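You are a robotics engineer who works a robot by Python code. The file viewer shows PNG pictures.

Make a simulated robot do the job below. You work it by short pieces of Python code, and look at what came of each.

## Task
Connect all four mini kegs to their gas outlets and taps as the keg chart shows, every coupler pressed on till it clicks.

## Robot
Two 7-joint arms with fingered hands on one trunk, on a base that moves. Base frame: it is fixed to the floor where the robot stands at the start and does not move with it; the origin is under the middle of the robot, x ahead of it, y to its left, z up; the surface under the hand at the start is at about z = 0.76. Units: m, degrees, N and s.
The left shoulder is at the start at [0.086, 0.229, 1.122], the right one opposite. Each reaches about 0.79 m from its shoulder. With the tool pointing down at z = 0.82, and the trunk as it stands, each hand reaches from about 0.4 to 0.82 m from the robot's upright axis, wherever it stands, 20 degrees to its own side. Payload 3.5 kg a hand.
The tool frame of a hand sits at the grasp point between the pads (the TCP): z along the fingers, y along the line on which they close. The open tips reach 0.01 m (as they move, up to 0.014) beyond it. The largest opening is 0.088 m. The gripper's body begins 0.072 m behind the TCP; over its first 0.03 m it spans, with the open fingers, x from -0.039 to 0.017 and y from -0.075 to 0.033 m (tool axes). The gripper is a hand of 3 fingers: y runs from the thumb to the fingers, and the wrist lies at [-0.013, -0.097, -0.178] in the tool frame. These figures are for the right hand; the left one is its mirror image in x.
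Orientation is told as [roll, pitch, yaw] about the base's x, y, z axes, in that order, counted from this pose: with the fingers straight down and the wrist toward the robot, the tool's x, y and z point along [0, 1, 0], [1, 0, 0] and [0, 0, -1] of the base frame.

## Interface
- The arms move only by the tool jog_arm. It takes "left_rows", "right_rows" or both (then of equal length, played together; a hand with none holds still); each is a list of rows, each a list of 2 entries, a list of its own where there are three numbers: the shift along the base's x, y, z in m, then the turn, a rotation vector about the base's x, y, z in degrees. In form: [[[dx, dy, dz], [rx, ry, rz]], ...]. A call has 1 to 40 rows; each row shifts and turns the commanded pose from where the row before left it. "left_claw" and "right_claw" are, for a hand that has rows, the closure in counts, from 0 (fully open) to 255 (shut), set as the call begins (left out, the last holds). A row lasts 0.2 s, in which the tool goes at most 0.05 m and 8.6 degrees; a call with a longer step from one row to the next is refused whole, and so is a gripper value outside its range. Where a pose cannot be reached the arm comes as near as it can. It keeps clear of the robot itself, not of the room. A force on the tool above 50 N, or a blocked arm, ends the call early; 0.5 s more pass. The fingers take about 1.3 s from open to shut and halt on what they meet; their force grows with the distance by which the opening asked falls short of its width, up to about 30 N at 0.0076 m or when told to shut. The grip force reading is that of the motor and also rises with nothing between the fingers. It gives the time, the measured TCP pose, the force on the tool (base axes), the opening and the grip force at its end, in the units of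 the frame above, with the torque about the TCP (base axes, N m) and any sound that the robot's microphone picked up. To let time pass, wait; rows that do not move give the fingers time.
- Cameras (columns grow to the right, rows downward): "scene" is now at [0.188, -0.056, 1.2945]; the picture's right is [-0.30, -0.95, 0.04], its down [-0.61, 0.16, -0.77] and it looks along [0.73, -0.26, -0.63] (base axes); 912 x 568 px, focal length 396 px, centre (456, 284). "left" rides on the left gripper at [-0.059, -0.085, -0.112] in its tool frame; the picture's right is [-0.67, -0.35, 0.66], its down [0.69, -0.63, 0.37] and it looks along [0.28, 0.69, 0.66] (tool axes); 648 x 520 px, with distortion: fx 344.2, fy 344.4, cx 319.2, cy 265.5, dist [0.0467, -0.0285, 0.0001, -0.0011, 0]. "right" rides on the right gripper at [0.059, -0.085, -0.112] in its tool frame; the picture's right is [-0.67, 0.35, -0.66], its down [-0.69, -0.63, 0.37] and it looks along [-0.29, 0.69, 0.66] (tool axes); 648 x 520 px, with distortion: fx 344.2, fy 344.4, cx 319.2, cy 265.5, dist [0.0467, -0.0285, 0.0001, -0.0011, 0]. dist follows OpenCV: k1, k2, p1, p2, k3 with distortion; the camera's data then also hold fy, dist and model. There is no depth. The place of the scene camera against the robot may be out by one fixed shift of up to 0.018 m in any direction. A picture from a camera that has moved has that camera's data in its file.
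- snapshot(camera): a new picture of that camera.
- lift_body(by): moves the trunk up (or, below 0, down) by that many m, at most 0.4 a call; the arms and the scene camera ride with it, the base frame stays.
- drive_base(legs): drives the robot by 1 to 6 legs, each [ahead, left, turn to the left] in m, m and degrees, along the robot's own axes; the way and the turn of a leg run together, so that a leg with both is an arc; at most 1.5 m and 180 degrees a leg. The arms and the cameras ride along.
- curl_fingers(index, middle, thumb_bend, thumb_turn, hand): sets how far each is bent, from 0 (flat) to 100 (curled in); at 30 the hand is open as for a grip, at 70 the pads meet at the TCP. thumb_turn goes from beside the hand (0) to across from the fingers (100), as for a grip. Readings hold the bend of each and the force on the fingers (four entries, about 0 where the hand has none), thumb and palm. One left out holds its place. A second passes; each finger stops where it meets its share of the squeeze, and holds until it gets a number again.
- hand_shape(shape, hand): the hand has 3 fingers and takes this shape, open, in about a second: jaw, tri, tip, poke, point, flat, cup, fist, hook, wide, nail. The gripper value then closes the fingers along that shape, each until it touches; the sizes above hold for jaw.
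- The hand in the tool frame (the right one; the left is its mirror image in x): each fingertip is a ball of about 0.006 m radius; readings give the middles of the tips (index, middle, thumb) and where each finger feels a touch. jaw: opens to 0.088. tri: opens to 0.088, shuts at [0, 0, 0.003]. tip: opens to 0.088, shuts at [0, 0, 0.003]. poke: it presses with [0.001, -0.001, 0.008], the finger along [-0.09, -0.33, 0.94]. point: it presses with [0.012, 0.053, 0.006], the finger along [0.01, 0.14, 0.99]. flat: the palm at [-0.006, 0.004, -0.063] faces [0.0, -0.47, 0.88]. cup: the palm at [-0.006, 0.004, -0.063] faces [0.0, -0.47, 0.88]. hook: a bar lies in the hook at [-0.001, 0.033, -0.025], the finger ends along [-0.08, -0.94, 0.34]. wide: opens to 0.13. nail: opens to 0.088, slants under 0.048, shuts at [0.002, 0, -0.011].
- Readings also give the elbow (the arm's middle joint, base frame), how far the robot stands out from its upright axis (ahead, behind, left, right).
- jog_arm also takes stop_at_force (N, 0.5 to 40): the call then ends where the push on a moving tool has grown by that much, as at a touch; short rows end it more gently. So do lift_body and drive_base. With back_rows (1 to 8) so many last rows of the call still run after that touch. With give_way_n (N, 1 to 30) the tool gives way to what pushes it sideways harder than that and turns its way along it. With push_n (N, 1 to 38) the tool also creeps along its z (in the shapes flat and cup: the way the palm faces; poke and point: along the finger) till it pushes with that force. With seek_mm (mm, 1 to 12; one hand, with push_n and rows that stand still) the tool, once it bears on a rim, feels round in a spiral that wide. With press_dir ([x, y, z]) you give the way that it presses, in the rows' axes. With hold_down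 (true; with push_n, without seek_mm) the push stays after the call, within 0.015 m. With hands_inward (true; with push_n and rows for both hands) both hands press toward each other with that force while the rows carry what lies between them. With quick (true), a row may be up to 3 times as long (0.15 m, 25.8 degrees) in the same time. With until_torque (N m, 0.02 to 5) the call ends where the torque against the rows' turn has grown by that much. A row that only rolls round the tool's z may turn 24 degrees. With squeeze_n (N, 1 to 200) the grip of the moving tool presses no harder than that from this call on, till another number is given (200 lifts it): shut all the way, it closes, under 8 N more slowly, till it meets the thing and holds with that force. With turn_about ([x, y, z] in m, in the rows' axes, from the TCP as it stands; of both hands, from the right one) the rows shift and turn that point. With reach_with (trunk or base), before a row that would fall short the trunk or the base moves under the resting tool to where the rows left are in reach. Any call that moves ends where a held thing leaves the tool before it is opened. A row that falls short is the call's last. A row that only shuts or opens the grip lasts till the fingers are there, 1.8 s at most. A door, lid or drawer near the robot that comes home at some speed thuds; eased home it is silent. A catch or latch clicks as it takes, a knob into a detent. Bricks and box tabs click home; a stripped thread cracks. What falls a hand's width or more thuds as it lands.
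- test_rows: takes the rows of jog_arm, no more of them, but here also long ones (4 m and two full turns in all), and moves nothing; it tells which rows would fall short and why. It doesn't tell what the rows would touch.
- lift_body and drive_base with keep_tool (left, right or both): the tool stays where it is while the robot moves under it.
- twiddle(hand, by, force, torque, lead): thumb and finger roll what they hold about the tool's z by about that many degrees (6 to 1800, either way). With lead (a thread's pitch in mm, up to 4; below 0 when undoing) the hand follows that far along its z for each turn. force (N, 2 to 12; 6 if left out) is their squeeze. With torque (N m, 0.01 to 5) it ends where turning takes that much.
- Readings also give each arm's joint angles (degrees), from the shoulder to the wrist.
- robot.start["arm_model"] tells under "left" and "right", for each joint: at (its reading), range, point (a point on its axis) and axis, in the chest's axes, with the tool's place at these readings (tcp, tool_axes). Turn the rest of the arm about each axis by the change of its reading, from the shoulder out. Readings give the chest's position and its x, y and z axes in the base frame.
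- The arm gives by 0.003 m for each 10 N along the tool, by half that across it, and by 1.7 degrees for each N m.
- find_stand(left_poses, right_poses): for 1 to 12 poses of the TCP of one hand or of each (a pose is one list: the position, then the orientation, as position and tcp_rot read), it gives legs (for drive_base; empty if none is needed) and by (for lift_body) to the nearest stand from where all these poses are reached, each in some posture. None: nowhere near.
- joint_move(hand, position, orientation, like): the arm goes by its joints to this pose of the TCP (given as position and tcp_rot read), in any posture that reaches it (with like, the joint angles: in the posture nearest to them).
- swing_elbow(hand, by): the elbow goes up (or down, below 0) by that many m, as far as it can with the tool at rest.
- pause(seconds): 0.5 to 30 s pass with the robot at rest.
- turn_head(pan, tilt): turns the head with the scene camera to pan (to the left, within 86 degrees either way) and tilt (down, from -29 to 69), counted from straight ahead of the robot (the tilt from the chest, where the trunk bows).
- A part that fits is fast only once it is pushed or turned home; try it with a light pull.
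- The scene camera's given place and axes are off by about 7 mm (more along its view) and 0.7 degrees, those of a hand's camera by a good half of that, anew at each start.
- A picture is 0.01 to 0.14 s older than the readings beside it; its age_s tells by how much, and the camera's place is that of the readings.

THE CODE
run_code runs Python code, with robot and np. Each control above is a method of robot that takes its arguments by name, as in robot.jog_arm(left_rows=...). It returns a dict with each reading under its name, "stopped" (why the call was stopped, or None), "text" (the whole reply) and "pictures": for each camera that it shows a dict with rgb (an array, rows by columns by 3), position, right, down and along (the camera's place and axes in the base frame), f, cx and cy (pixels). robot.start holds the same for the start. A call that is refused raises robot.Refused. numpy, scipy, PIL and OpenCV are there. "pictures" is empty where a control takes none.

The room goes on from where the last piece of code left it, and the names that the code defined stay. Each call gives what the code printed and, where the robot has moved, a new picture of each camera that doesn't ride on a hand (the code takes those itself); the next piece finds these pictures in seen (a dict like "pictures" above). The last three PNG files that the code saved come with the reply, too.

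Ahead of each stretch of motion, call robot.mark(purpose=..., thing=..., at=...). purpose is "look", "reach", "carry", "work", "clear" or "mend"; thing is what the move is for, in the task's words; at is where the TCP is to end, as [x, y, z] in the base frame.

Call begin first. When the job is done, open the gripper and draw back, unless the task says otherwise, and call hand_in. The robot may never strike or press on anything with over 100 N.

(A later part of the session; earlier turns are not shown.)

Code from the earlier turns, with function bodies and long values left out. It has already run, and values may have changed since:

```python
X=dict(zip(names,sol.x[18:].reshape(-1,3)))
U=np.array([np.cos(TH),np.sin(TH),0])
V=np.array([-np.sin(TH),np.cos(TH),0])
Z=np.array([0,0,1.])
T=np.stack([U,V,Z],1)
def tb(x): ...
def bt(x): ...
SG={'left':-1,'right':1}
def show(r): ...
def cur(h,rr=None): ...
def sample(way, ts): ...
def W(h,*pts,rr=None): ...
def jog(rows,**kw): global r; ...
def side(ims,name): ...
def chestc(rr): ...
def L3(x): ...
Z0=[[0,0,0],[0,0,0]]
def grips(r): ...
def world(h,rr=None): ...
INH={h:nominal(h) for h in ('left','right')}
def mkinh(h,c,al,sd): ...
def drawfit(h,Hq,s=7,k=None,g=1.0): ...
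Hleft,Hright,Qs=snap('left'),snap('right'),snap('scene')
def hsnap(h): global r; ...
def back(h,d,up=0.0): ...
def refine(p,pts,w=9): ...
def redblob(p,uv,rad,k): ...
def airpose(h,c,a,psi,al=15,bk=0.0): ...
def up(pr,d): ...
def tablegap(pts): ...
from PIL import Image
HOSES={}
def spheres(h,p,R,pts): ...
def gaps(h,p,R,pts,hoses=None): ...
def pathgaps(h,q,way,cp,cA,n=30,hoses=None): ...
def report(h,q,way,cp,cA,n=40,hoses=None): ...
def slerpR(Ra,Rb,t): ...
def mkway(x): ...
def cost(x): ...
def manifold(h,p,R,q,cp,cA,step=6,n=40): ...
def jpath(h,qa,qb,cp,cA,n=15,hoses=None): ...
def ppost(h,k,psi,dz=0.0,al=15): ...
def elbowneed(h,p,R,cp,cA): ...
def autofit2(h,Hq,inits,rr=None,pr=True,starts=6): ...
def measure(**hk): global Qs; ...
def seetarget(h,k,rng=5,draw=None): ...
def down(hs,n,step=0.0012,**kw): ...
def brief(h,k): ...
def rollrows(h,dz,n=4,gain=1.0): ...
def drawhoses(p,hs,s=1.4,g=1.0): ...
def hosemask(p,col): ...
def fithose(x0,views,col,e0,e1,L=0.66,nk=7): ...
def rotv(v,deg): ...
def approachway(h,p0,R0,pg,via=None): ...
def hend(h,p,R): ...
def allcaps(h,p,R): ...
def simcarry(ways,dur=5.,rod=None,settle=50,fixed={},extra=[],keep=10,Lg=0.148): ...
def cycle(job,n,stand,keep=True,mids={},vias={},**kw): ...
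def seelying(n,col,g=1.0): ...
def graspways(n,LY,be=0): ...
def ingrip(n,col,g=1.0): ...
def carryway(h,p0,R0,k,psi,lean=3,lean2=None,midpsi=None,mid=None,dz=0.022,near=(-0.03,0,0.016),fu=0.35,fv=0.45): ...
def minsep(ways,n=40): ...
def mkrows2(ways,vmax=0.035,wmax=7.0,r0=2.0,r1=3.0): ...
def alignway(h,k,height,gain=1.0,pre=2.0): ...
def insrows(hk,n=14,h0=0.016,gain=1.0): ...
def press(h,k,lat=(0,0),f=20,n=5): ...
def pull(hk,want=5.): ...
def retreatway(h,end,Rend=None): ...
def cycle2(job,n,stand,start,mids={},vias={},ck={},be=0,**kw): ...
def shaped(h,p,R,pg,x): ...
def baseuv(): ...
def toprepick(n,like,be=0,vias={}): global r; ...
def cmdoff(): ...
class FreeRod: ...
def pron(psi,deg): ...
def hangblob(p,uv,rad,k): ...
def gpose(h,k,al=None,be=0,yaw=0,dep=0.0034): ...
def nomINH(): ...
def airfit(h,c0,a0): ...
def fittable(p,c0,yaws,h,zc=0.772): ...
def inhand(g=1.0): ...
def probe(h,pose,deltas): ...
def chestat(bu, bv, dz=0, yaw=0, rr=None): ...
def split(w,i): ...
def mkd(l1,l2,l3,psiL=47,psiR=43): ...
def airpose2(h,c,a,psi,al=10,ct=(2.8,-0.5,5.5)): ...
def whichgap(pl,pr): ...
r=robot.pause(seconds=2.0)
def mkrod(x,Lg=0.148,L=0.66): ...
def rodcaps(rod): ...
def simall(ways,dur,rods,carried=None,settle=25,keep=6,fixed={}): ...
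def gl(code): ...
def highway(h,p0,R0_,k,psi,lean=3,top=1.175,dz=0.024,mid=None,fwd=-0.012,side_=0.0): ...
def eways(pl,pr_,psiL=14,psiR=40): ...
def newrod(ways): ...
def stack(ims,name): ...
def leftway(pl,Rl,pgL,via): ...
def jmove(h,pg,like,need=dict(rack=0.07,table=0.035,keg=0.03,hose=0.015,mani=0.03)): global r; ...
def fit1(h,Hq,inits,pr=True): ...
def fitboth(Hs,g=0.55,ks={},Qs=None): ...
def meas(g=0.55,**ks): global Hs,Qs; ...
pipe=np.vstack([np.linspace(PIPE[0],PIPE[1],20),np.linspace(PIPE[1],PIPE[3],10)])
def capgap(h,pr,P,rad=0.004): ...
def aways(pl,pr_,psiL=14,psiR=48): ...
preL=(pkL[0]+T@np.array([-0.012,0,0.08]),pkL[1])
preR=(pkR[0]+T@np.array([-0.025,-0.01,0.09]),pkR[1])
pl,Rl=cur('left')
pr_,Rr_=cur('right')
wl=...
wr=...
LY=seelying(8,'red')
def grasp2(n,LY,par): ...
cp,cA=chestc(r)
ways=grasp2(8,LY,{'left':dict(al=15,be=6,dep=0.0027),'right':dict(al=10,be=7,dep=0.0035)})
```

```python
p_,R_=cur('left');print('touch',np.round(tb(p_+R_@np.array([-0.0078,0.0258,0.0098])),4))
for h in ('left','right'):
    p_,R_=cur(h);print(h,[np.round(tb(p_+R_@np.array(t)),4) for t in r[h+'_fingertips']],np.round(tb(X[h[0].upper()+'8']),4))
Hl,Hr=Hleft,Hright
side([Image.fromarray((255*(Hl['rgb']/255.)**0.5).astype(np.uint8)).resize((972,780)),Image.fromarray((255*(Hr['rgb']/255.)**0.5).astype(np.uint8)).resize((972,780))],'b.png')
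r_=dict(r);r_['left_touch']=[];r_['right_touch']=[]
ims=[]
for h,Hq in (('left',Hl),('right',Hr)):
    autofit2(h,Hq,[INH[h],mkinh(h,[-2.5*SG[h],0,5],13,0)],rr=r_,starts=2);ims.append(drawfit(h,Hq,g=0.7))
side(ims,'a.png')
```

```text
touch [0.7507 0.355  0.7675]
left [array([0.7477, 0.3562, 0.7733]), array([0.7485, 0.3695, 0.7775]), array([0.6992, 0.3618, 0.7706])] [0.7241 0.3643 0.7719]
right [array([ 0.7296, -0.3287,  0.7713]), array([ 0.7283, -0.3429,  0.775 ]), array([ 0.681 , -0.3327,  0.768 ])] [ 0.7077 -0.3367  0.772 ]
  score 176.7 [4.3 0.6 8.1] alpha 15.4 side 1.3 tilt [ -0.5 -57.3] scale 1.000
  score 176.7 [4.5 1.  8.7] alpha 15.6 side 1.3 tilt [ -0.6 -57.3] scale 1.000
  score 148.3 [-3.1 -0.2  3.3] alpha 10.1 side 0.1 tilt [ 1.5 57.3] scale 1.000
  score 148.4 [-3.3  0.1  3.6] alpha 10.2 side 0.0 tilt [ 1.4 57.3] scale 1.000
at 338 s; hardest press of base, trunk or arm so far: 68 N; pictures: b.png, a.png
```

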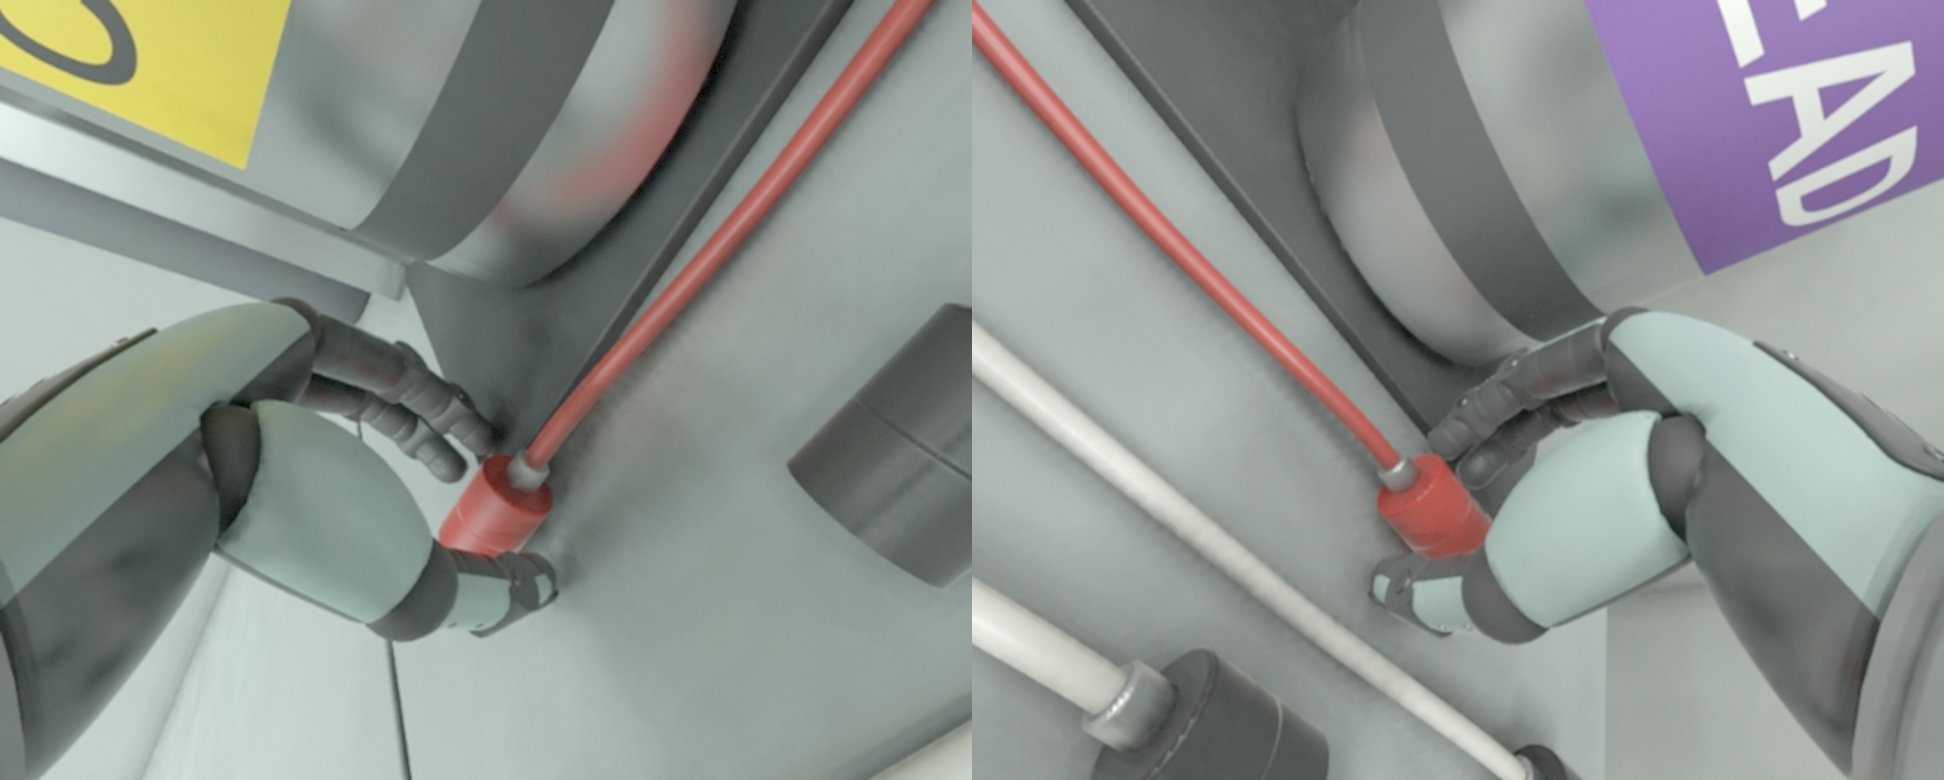

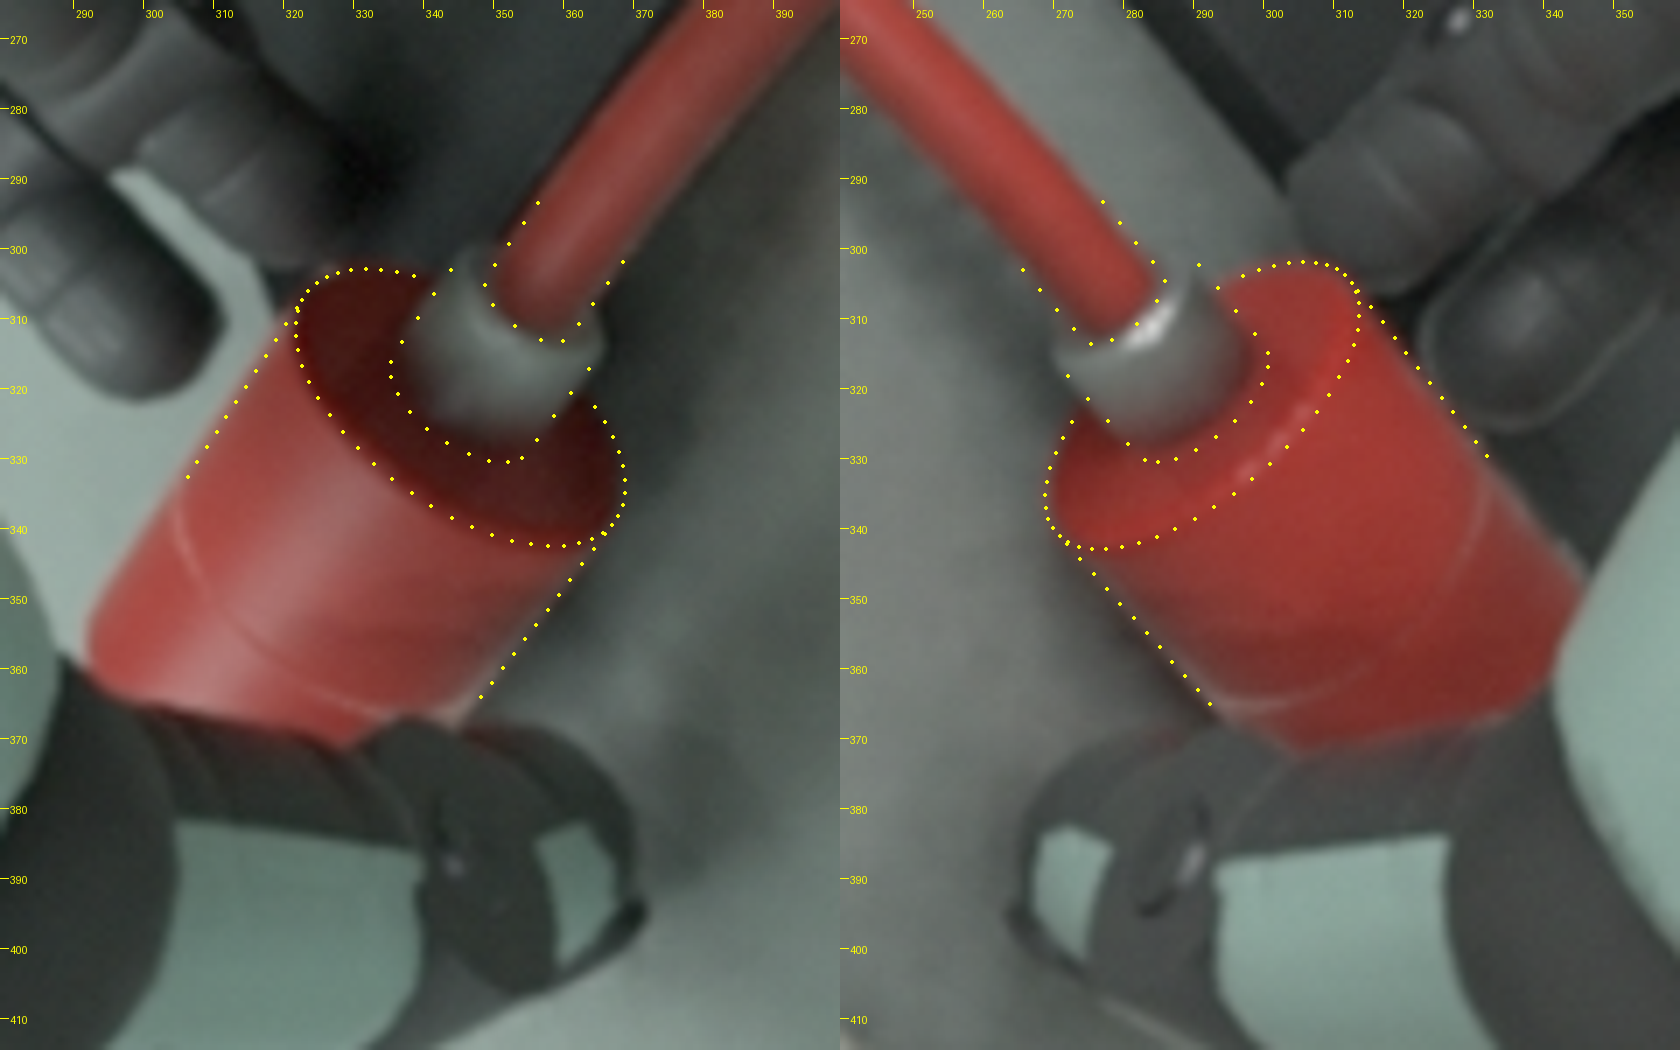

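```python
seq=[(-0.004,0.0028,0),(-0.006,0,0.5),(-0.006,-0.0003,1),(-0.003,-0.0012,1),(-0.0005,-0.0012,0.5),(0,0,0),(0,0,0)]
robot.mark(purpose='reach',thing='both couplers of the last red line',at=L3(cur('left')[0]-0.0195*U-0.0035*Z))
jog({'left_rows':[[L3(a*U+b*Z),L3(c*V)] for a,b,c in seq],'right_rows':[Z0]*7},right_claw=255,squeeze_n=20);show(r);grips(r)
Hl=hsnap('left');Hr=hsnap('right');r_=dict(r);r_['left_touch']=[]
autofit2('left',Hl,[mkinh('left',[2.5,4,3],15,0),mkinh('left',[2.5,-3,3],15,0),mkinh('left',[2.5,6,4],15,8)],rr=r_,starts=2)
fit1('right',Hr,[mkinh('right',[-2.5,-1,3.5],10,0),mkinh('right',[-2.5,-1,2],8,-3)])
side([drawfit('left',Hl,g=0.7),drawfit('right',Hr,g=0.7)],'a.png');cmdoff()
```

```text
t 339.1 stopped None
left uvz [0.7047 0.3601 0.7738] rot [14.7, -2.8, -19.4] F [ 1.2 -0.8  0. ] open 0.0344 grip 0.1 elbow [0.348 0.508 0.96 ] q [32.9, 45.8, -35.8, 97.6, 37.1, -79.5, 63.4]
right uvz [ 0.7072 -0.3329  0.774 ] rot [-10.2, -7.0, -19.1] F [-1.4 -0.5  0.5] open 0.0156 grip 20.1 elbow [ 0.296 -0.258  0.878] q [20.5, 20.3, 13.6, 93.6, 32.7, -75.3, 13.8]
   left joints allow a turn about the tool's z of: [130.0, -120.0]
   right joints allow a turn about the tool's z of: [140.0, -100.0]
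   trunk travel left (down, up): [-0.229, 0.226]
   robot x, y, heading: [0.1597, 0.0372, -17.5]
   stands out: [0.615, 0.257, 0.491, 0.445]
   chest position: [0.1854, 0.0087, 1.1541]
   hardest press of base, trunk or arm so far: 68 N
   stops so far: 3
left open 0.0344 ff [0.1, 0.1, 0.0, 0.0, 0.0, 0.0] tips [[-0.0051, 0.0235, 0.0043], [0.0088, 0.0243, 0.0037], [-0.0004, -0.0252, 0.0026]] touch None
right open 0.0156 ff [12.8, 6.8, 0.0, 0.1, 19.4, 0.0] tips [[0.0044, 0.0139, 0.0035], [-0.0095, 0.0133, 0.0025], [-0.0001, -0.0158, 0.0021]] touch [[0.0043, 0.0116, 0.0035], [-0.009, 0.0108, 0.0034], [0.0001, -0.0121, 0.0031]]
left settled - reading mm [ 1.1  0.6 -0.3] deg 0.15
right settled - reading mm [-1.3  0.7 -0. ] deg 0.10
  score 174.2 [5.2 9.  6.3] alpha 14.4 side 3.4 tilt [  1.8 -57.3] scale 1.000
  score 173.7 [4.9 7.9 5.3] alpha 14.2 side 4.6 tilt [  2.9 -57.2] scale 1.000
  score 174.3 [5.4 9.3 6.7] alpha 14.5 side 3.5 tilt [  1.8 -57.3] scale 1.000
  right 138.5 (140.0) [-3.7 -0.3  3.4] alpha 8.9 side 2.3 tilt [ 3.8 57.2] scale 0.996
  right 138.5 (140.0) [-3.7 -0.3  3.3] alpha 8.9 side 2.3 tilt [ 3.8 57.2] scale 0.996
left aim - actual mm [-1.5  0.5 -0.8]
right aim - actual mm [ 1.5 -2.3 -0.1]
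at 339 s; hardest press of base, trunk or arm so far: 68 N; pictures: scene, a.png
```

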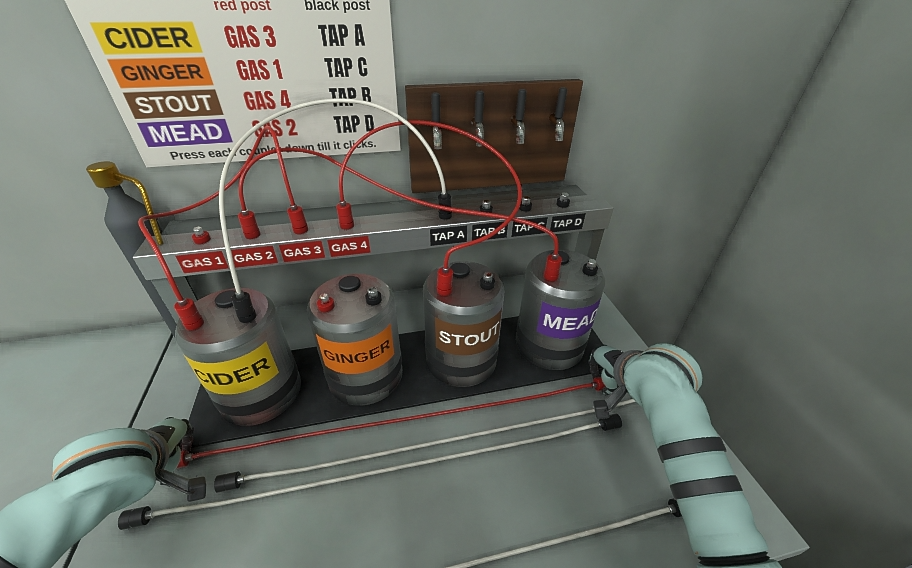

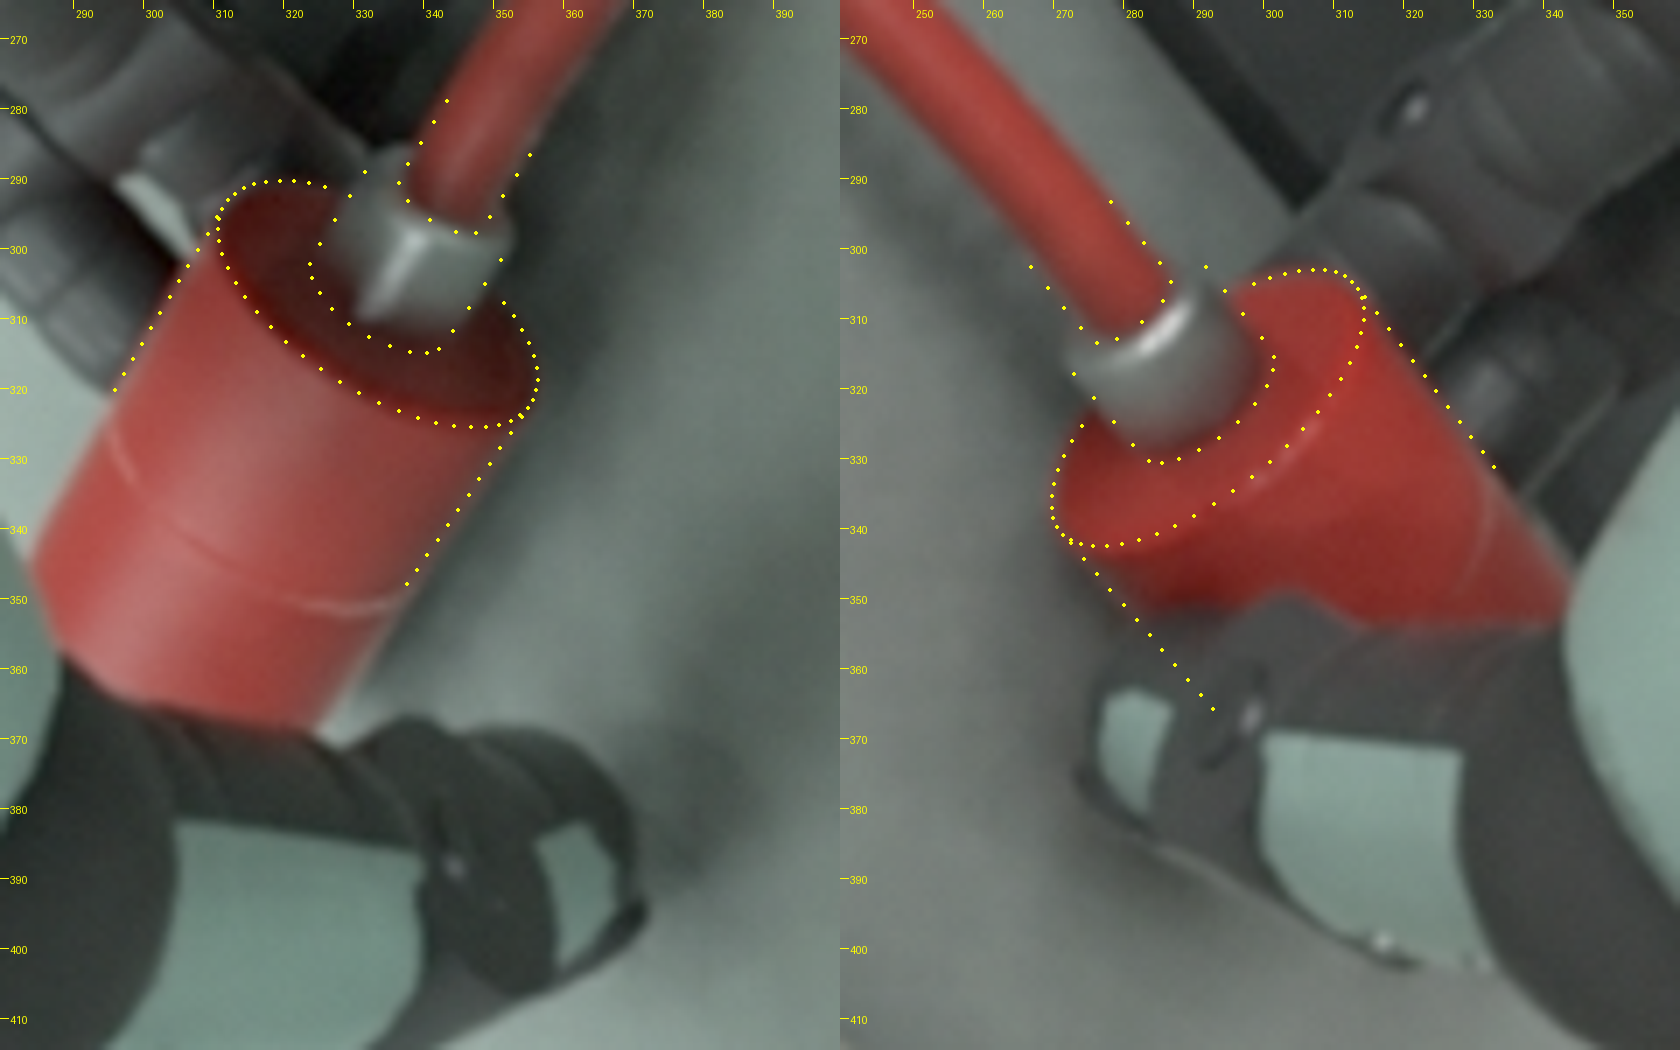

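```python
jog({'left_rows':[[L3(T@np.array([0.001,0.0004,-0.0003])),[0,0,0]]]*3+[Z0]*4},left_claw=255,squeeze_n=20);grips(r)
Hl=hsnap('left')
fit1('left',Hl,[mkinh('left',[3,-1,3.5],15,0),mkinh('left',[3,-1,2],12,-3),mkinh('left',[4,-1,5],15,3)]);drawfit('left',Hl,g=0.7).save('a.png')
```

```text
left open 0.012 ff [13.5, 6.1, 0.1, 0.0, 20.1, 0.1] tips [[-0.0082, 0.0106, 0.004], [0.0078, 0.014, 0.0034], [0.0029, -0.0165, 0.0031]] touch [[-0.0059, 0.0077, 0.0028], [0.0092, 0.0109, 0.0017], [0.0021, -0.0129, 0.0021]]
right open 0.0156 ff [12.7, 7.2, 0.0, 0.0, 19.7, 0.0] tips [[0.0044, 0.0139, 0.0035], [-0.0095, 0.0133, 0.0025], [-0.0001, -0.0158, 0.0021]] touch [[0.004, 0.0108, 0.0024], [-0.0082, 0.0103, 0.0044], [-0.0001, -0.012, 0.0033]]
left settled - reading mm [ 1.7 -0.6  0.3] deg 0.20
  left 156.4 (158.6) [ 2.9 -1.4  0.2] alpha 14.0 side -3.2 tilt [ -5.  -57.1] scale 0.988
  left 156.3 (158.5) [ 2.9 -1.5  0.1] alpha 13.9 side -3.2 tilt [ -5.  -57.1] scale 0.988
  left 155.8 (158.0) [ 3.  -1.4  0.3] alpha 13.9 side -3.2 tilt [ -5.  -57.1] scale 0.992
at 341 s; hardest press of base, trunk or arm so far: 68 N; pictures: scene, a.png
```

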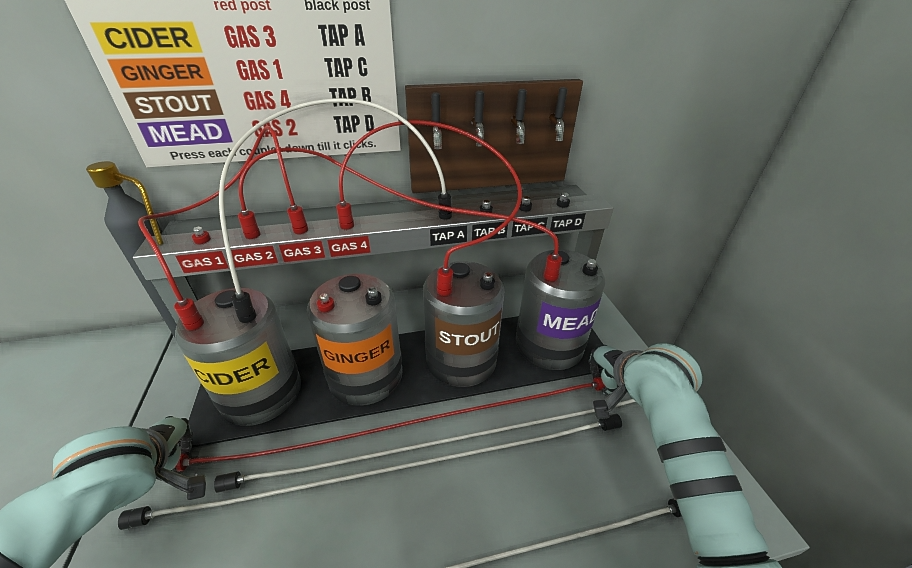

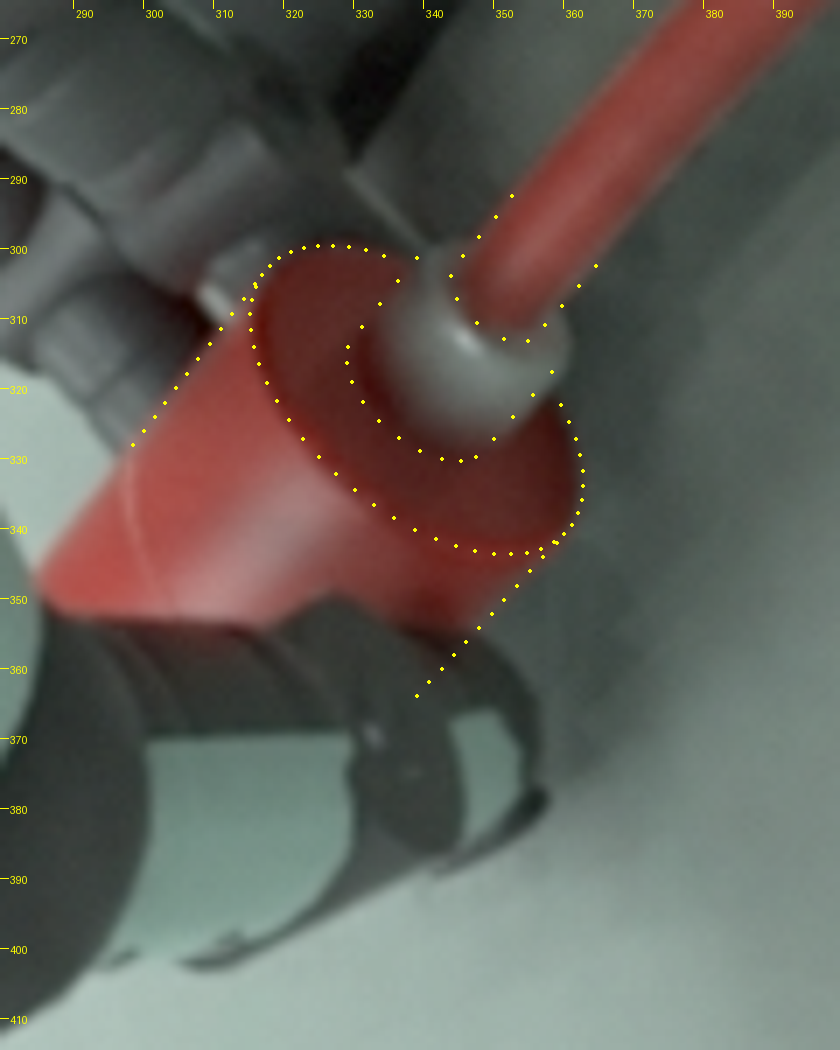

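```python
robot.mark(purpose='mend',thing='left coupler of the last red line',at=L3(cur('left')[0]))
jog({'left_rows':[Z0]*3},left_claw=168);grips(r)
Hl=hsnap('left');r_=dict(r);r_['left_touch']=[]
autofit2('left',Hl,[mkinh('left',[3,0,3],15,0),mkinh('left',[3,-3,3],15,-3)],rr=r_,starts=2);drawfit('left',Hl,g=0.7).save('a.png')
p_,R_=cur('left');c_,a_=world('left');o_=Hl['position'];cc=o_+(c_-o_)*(0.7705-o_[2])/(c_[2]-o_[2]);print('TCP',np.round(tb(p_),4),'centre',np.round(tb(c_),4),'if on table',np.round(R_.T@(cc-p_)*1000,1));cmdoff()
```

```text
left open 0.0305 ff [0.0, 0.1, 0.0, 0.1, 0.1, 0.0] tips [[-0.0053, 0.0212, 0.0029], [0.0094, 0.0211, 0.0025], [0.0001, -0.0225, 0.0012]] touch None
right open 0.0153 ff [12.3, 7.8, 0.0, 0.0, 19.8, 0.0] tips [[0.004, 0.0129, 0.0031], [-0.0095, 0.0133, 0.0025], [-0.0016, -0.0167, 0.0022]] touch [[0.0033, 0.0103, 0.0025], [-0.0086, 0.0109, 0.0039], [-0.0001, -0.0119, 0.0043]]
left settled - reading mm [ 1.7 -0.7  0.6] deg 0.17
  score 173.1 [3.7 3.4 5.1] alpha 15.0 side -3.3 tilt [ -5.1 -57.1] scale 1.000
  score 173.1 [3.6 3.3 4.9] alpha 15.0 side -3.4 tilt [ -5.2 -57.1] scale 1.000
TCP [0.7088 0.3619 0.7724] centre [0.7126 0.3667 0.7686] if on table [2.4 1.6 2.7]
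left aim - actual mm [-1.1  0.5 -1.3]
right aim - actual mm [ 0.4 -1.4 -0.2]
at 343 s; hardest press of base, trunk or arm so far: 68 N; pictures: scene, a.png
```

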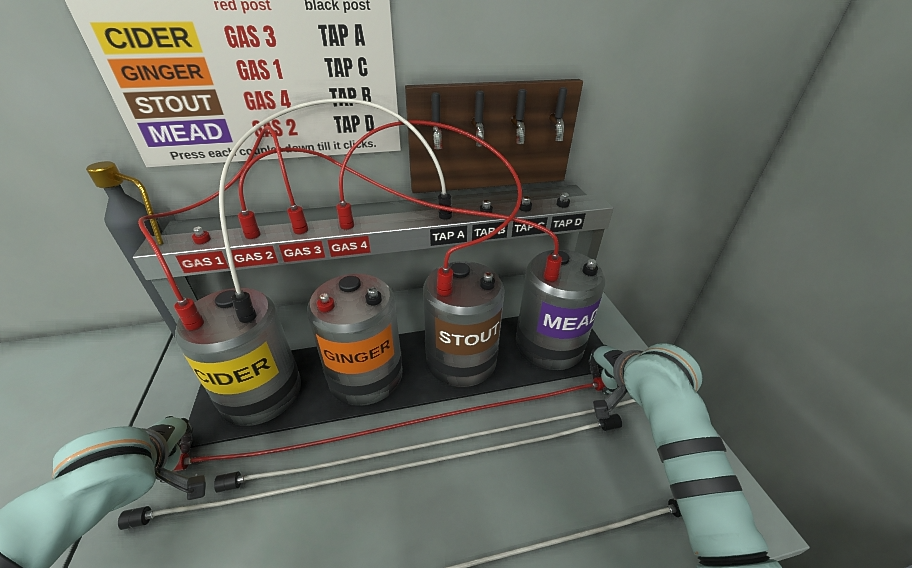

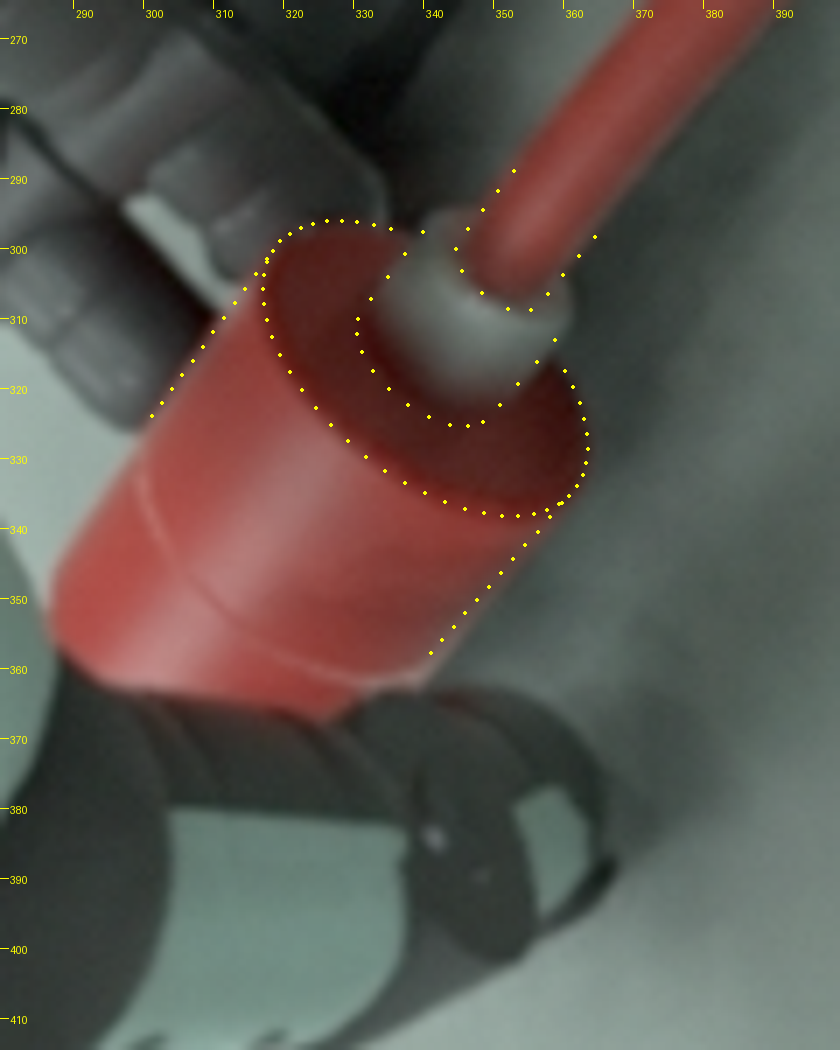

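```python
jog({'left_rows':[[L3(T@np.array([0.0011,0,0.0008])),[0,0,0]]]*2+[Z0]})
jog({'left_rows':[Z0]*6},left_claw=255,squeeze_n=20);grips(r)
Hl=hsnap('left');Hr=hsnap('right')
fit1('left',Hl,[mkinh('left',[3,-1,3.5],15,0),mkinh('left',[3,-1,1],12,-3),mkinh('left',[4,-1,5],15,3)])
fit1('right',Hr,[mkinh('right',[-2.5,-1,3.5],10,0),mkinh('right',[-2.5,-1,2],8,-3)])
side([drawfit('left',Hl,g=0.7),drawfit('right',Hr,g=0.7)],'a.png');print(tb(cur('left')[0]))
```

```text
left open 0.0159 ff [12.5, 6.1, 0.0, 0.1, 18.4, 0.0] tips [[-0.0053, 0.0131, 0.003], [0.0102, 0.0125, 0.0022], [0.0, -0.0163, 0.0024]] touch [[-0.0045, 0.01, 0.003], [0.0105, 0.0103, 0.0042], [0.0, -0.0122, 0.0014]]
right open 0.0152 ff [12.7, 7.2, 0.0, 0.0, 19.6, 0.1] tips [[0.004, 0.0129, 0.0031], [-0.0095, 0.0133, 0.0025], [-0.0016, -0.0167, 0.0022]] touch [[0.0041, 0.0101, 0.0032], [-0.0085, 0.0098, 0.0039], [-0.001, -0.0119, 0.003]]
left settled - reading mm [ 0.4 -1.2  0. ] deg 0.03
right settled - reading mm [-0.2 -0.3  1. ] deg 0.13
  left 152.7 (157.4) [ 1.8 -0.9  2.5] alpha 15.2 side 1.5 tilt [ -0.4 -57.3] scale 0.998
  left 152.6 (157.4) [ 1.8 -0.9  2.5] alpha 15.2 side 1.5 tilt [ -0.4 -57.3] scale 0.998
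  left 152.6 (157.3) [ 1.8 -1.   2.5] alpha 15.3 side 1.5 tilt [ -0.4 -57.3] scale 0.998
  right 139.3 (141.1) [-4.1 -1.1  2.7] alpha 8.9 side 2.3 tilt [ 3.8 57.2] scale 0.998
  right 139.2 (141.1) [-4.1 -1.1  2.7] alpha 8.9 side 2.3 tilt [ 3.9 57.2] scale 0.998
[0.70991708 0.36213732 0.77363674]
at 346 s; hardest press of base, trunk or arm so far: 68 N; pictures: scene, a.png
```

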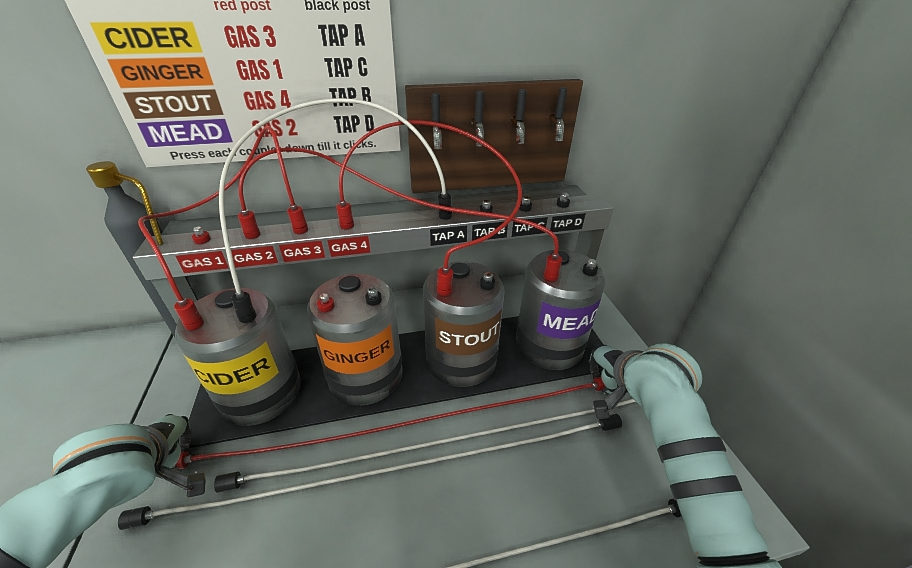

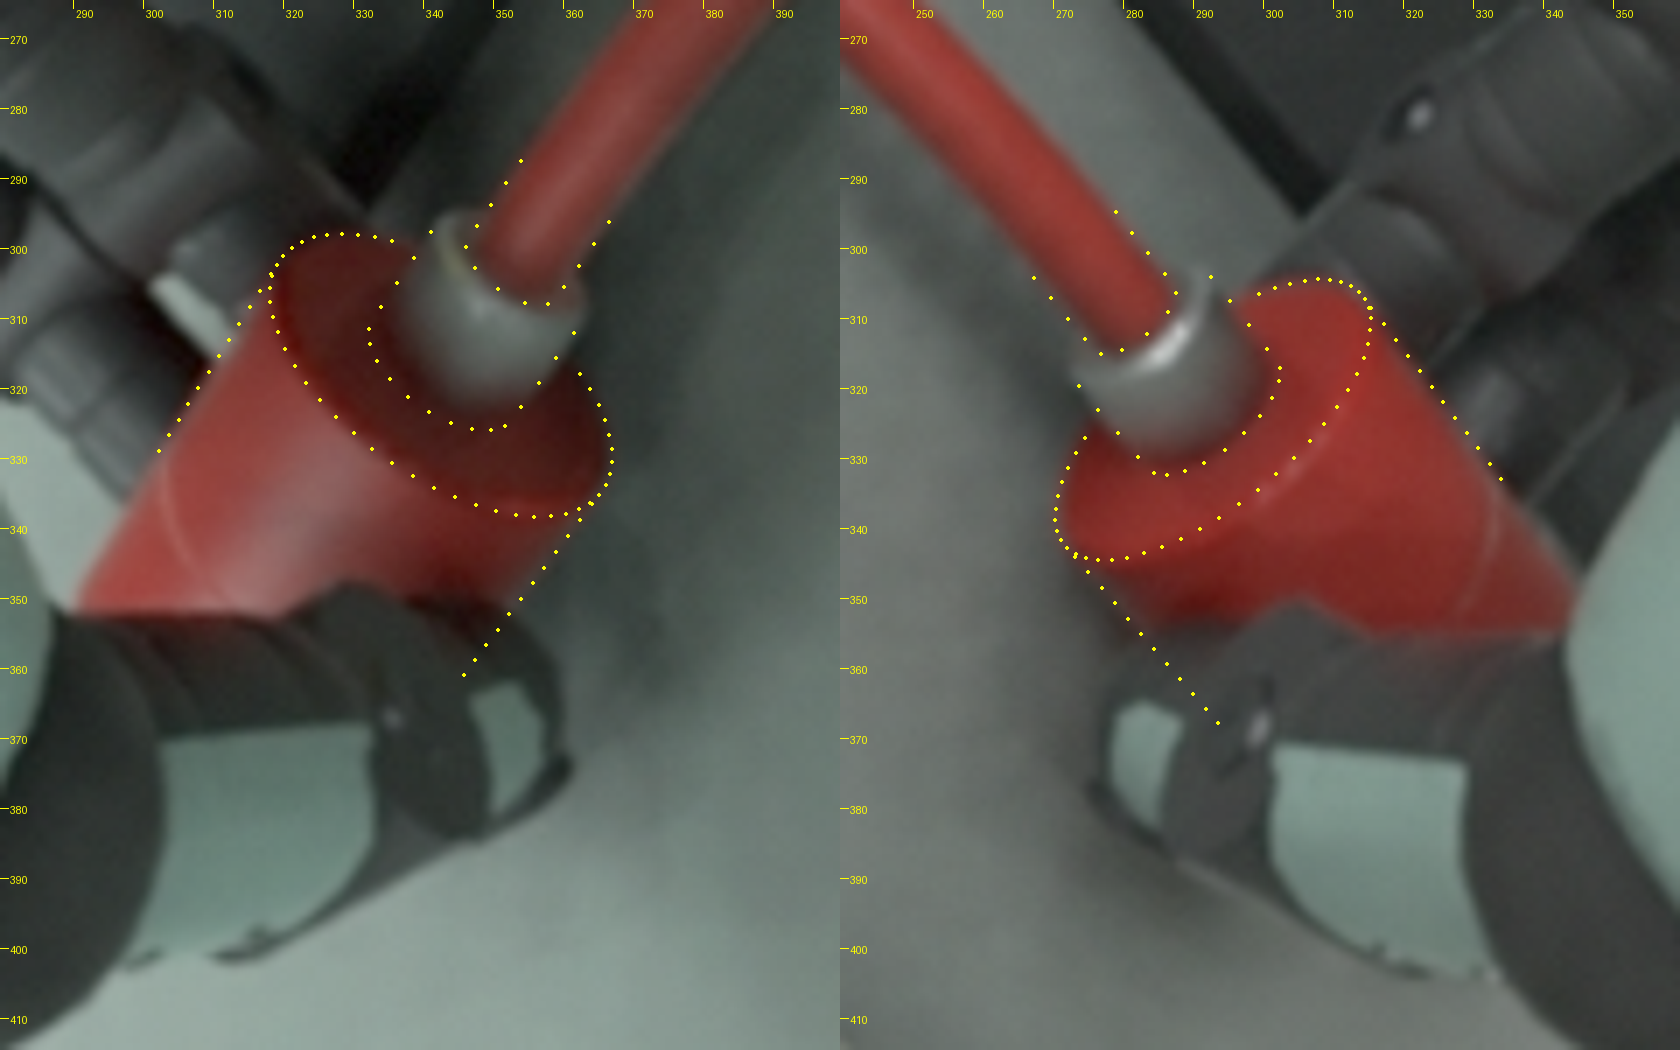

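```python
INH['left']=mkinh('left',[2.2,-1.1,2.4],12.5,-0.5);INH['right']=mkinh('right',[-3.8,-1.1,2.7],7,0.5)
cp,cA=chestc(r)
cw=aways(cur('left'),cur('right'),psiL=14,psiR=48)
for h in cw: report(h,np.array(r[h+'_joint angles']),cw[h],cp,cA)
P_,Rs_=sample(cw['left'],np.linspace(0.6,1,9));print([capgap('left',(a,b),pipe)[0][0] for a,b in zip(P_,Rs_.as_matrix())]);print([capgap('left',(a,b),HOSES['c'],0.003)[0] for a,b in zip(P_,Rs_.as_matrix())]);minsep(cw)
rows=mkrows2(cw,vmax=0.032,wmax=6.5,r0=3,r1=5);print(len(rows['left_rows']))
robot.mark(purpose='carry',thing='red line to GAS 1 and the Ginger keg',at=L3(cw['left'][-1][1]))
jog(rows);show(r);grips(r)
meas(g=0.8,left='G1',right='GR')
o1=seetarget('left','G1',draw='/tmp/l.jpg');o2=seetarget('right','GR',draw='/tmp/r.jpg')
side([Image.open('/tmp/l.jpg').resize((900,600)),Image.open('/tmp/r.jpg').resize((900,600))],'c.png');cmdoff()
```

```text
left end q [ 61.  20. -15.  68.  -9. -67. 156.] err 0.000 limit margin [ 88.  43. 111.  18. 113.  74.  16.] {'table': '0.079@0.59', 'handtable': '-0.000@0.00', 'rack': '1.000@0.00', 'keg': '0.033@0.00', 'mani': '0.034@1.00', 'hose': '-0.020@0.97'}
right end q [ 38. -19.  -6.  88. -19. -39. 108.] err 0.000 limit margin [ 86.   0. 116.  15.  91.  45.  64.] {'table': '0.030@0.44', 'handtable': '-0.000@0.00', 'rack': '0.119@0.05', 'keg': '0.010@0.00', 'mani': '0.086@1.00', 'hose': '0.068@0.59'}
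[0.176, 0.146, 0.109, 0.074, 0.051, 0.043, 0.036, 0.03, 0.024]
[(0.072, 1), (0.05, 1), (0.029, 1), (0.024, 1), (0.031, 1), (0.03, 3), (0.016, 6), (-0.008, 6), (-0.019, 6)]
hand-hand gap 0.078 TCP span start 0.695 max 0.695
30
t 352.5 stopped None
left uvz [0.936  0.3025 1.0622] rot [-77.2, 0.6, 58.6] F [ 0.4  0.8 -0.3] open 0.0159 grip 20.3 elbow [0.465 0.355 0.997] q [60.1, 17.9, -10.6, 68.6, -10.8, -66.3, 152.8]
right uvz [0.8007 0.1115 1.0052] rot [83.1, -0.1, -59.7] F [0.5 0.4 0.3] open 0.0152 grip 19.5 elbow [ 0.405 -0.141  0.925] q [45.9, 5.4, -31.3, 89.4, -15.0, -55.9, 149.4]
   left joints allow a turn about the tool's z of: [80.0, -110.0]
   right joints allow a turn about the tool's z of: [60.0, -40.0]
   trunk travel left (down, up): [-0.229, 0.226]
   robot x, y, heading: [0.1597, 0.0372, -17.5]
   stands out: [0.812, 0.257, 0.327, 0.32]
   chest position: [0.1853, 0.0099, 1.1534]
   hardest press of base, trunk or arm so far: 68 N
   stops so far: 3
left open 0.0159 ff [12.8, 6.5, 0.0, 0.0, 19.4, 0.0] tips [[-0.0073, 0.0128, 0.0025], [0.0104, 0.014, 0.0034], [-0.0011, -0.0153, 0.0018]] touch [[-0.0069, 0.0105, 0.0022], [0.0095, 0.0098, 0.0035], [-0.0013, -0.0125, 0.0021]]
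right open 0.0152 ff [13.1, 6.0, 0.1, 0.0, 18.9, 0.0] tips [[0.004, 0.0129, 0.0031], [-0.0094, 0.0127, 0.0024], [-0.0009, -0.0153, 0.001]] touch [[0.0039, 0.0105, 0.0032], [-0.009, 0.0095, 0.0043], [-0.0012, -0.0118, 0.0021]]
left settled - reading mm [1.4 1.4 0.1] deg 0.10
right settled - reading mm [-0.4  0.8  1.5] deg 0.13
  left 156.8 (163.9) [ 0.3 -0.9  2.3] alpha 14.7 side -0.1 tilt [-1.7  0.9] scale 0.996
  left 156.5 (163.8) [ 0.3 -1.   2.2] alpha 14.7 side -0.2 tilt [-1.7  0.9] scale 0.996
  left 156.5 (163.8) [ 0.3 -1.   2.2] alpha 14.6 side -0.2 tilt [-1.7  0.9] scale 0.996
left G1 mouth - collar top, mm [-0.6  1.2 26.7]
  right 144.4 (153.4) [-3.9 -1.   4.4] alpha 19.7 side 0.3 tilt [-8.4 -9.5] scale 1.000
  right 144.3 (153.4) [-4.  -0.8  4.6] alpha 19.7 side 0.4 tilt [-8.3 -9.5] scale 1.002
  right 121.3 (130.8) [-3.7 -1.5  4. ] alpha 9.9 side 10.2 tilt [ 5.5 -8.8] scale 1.002
right GR mouth - collar top, mm [ 2.6  2.4 22.3]
G1 seen off by du,dv mm [0.8 0.6] px (np.float64(0.75), np.float64(-1.5)) pts 25 score 40
GR seen off by du,dv mm [-1.6  0.8] px (np.float64(-0.25), np.float64(3.25)) pts 23 score 25
left aim - actual mm [ 0.9 -1.  -0.4]
right aim - actual mm [ 0.8 -0.1 -0.8]
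at 353 s; hardest press of base, trunk or arm so far: 68 N; pictures: scene, a.png, b.png, c.png
```

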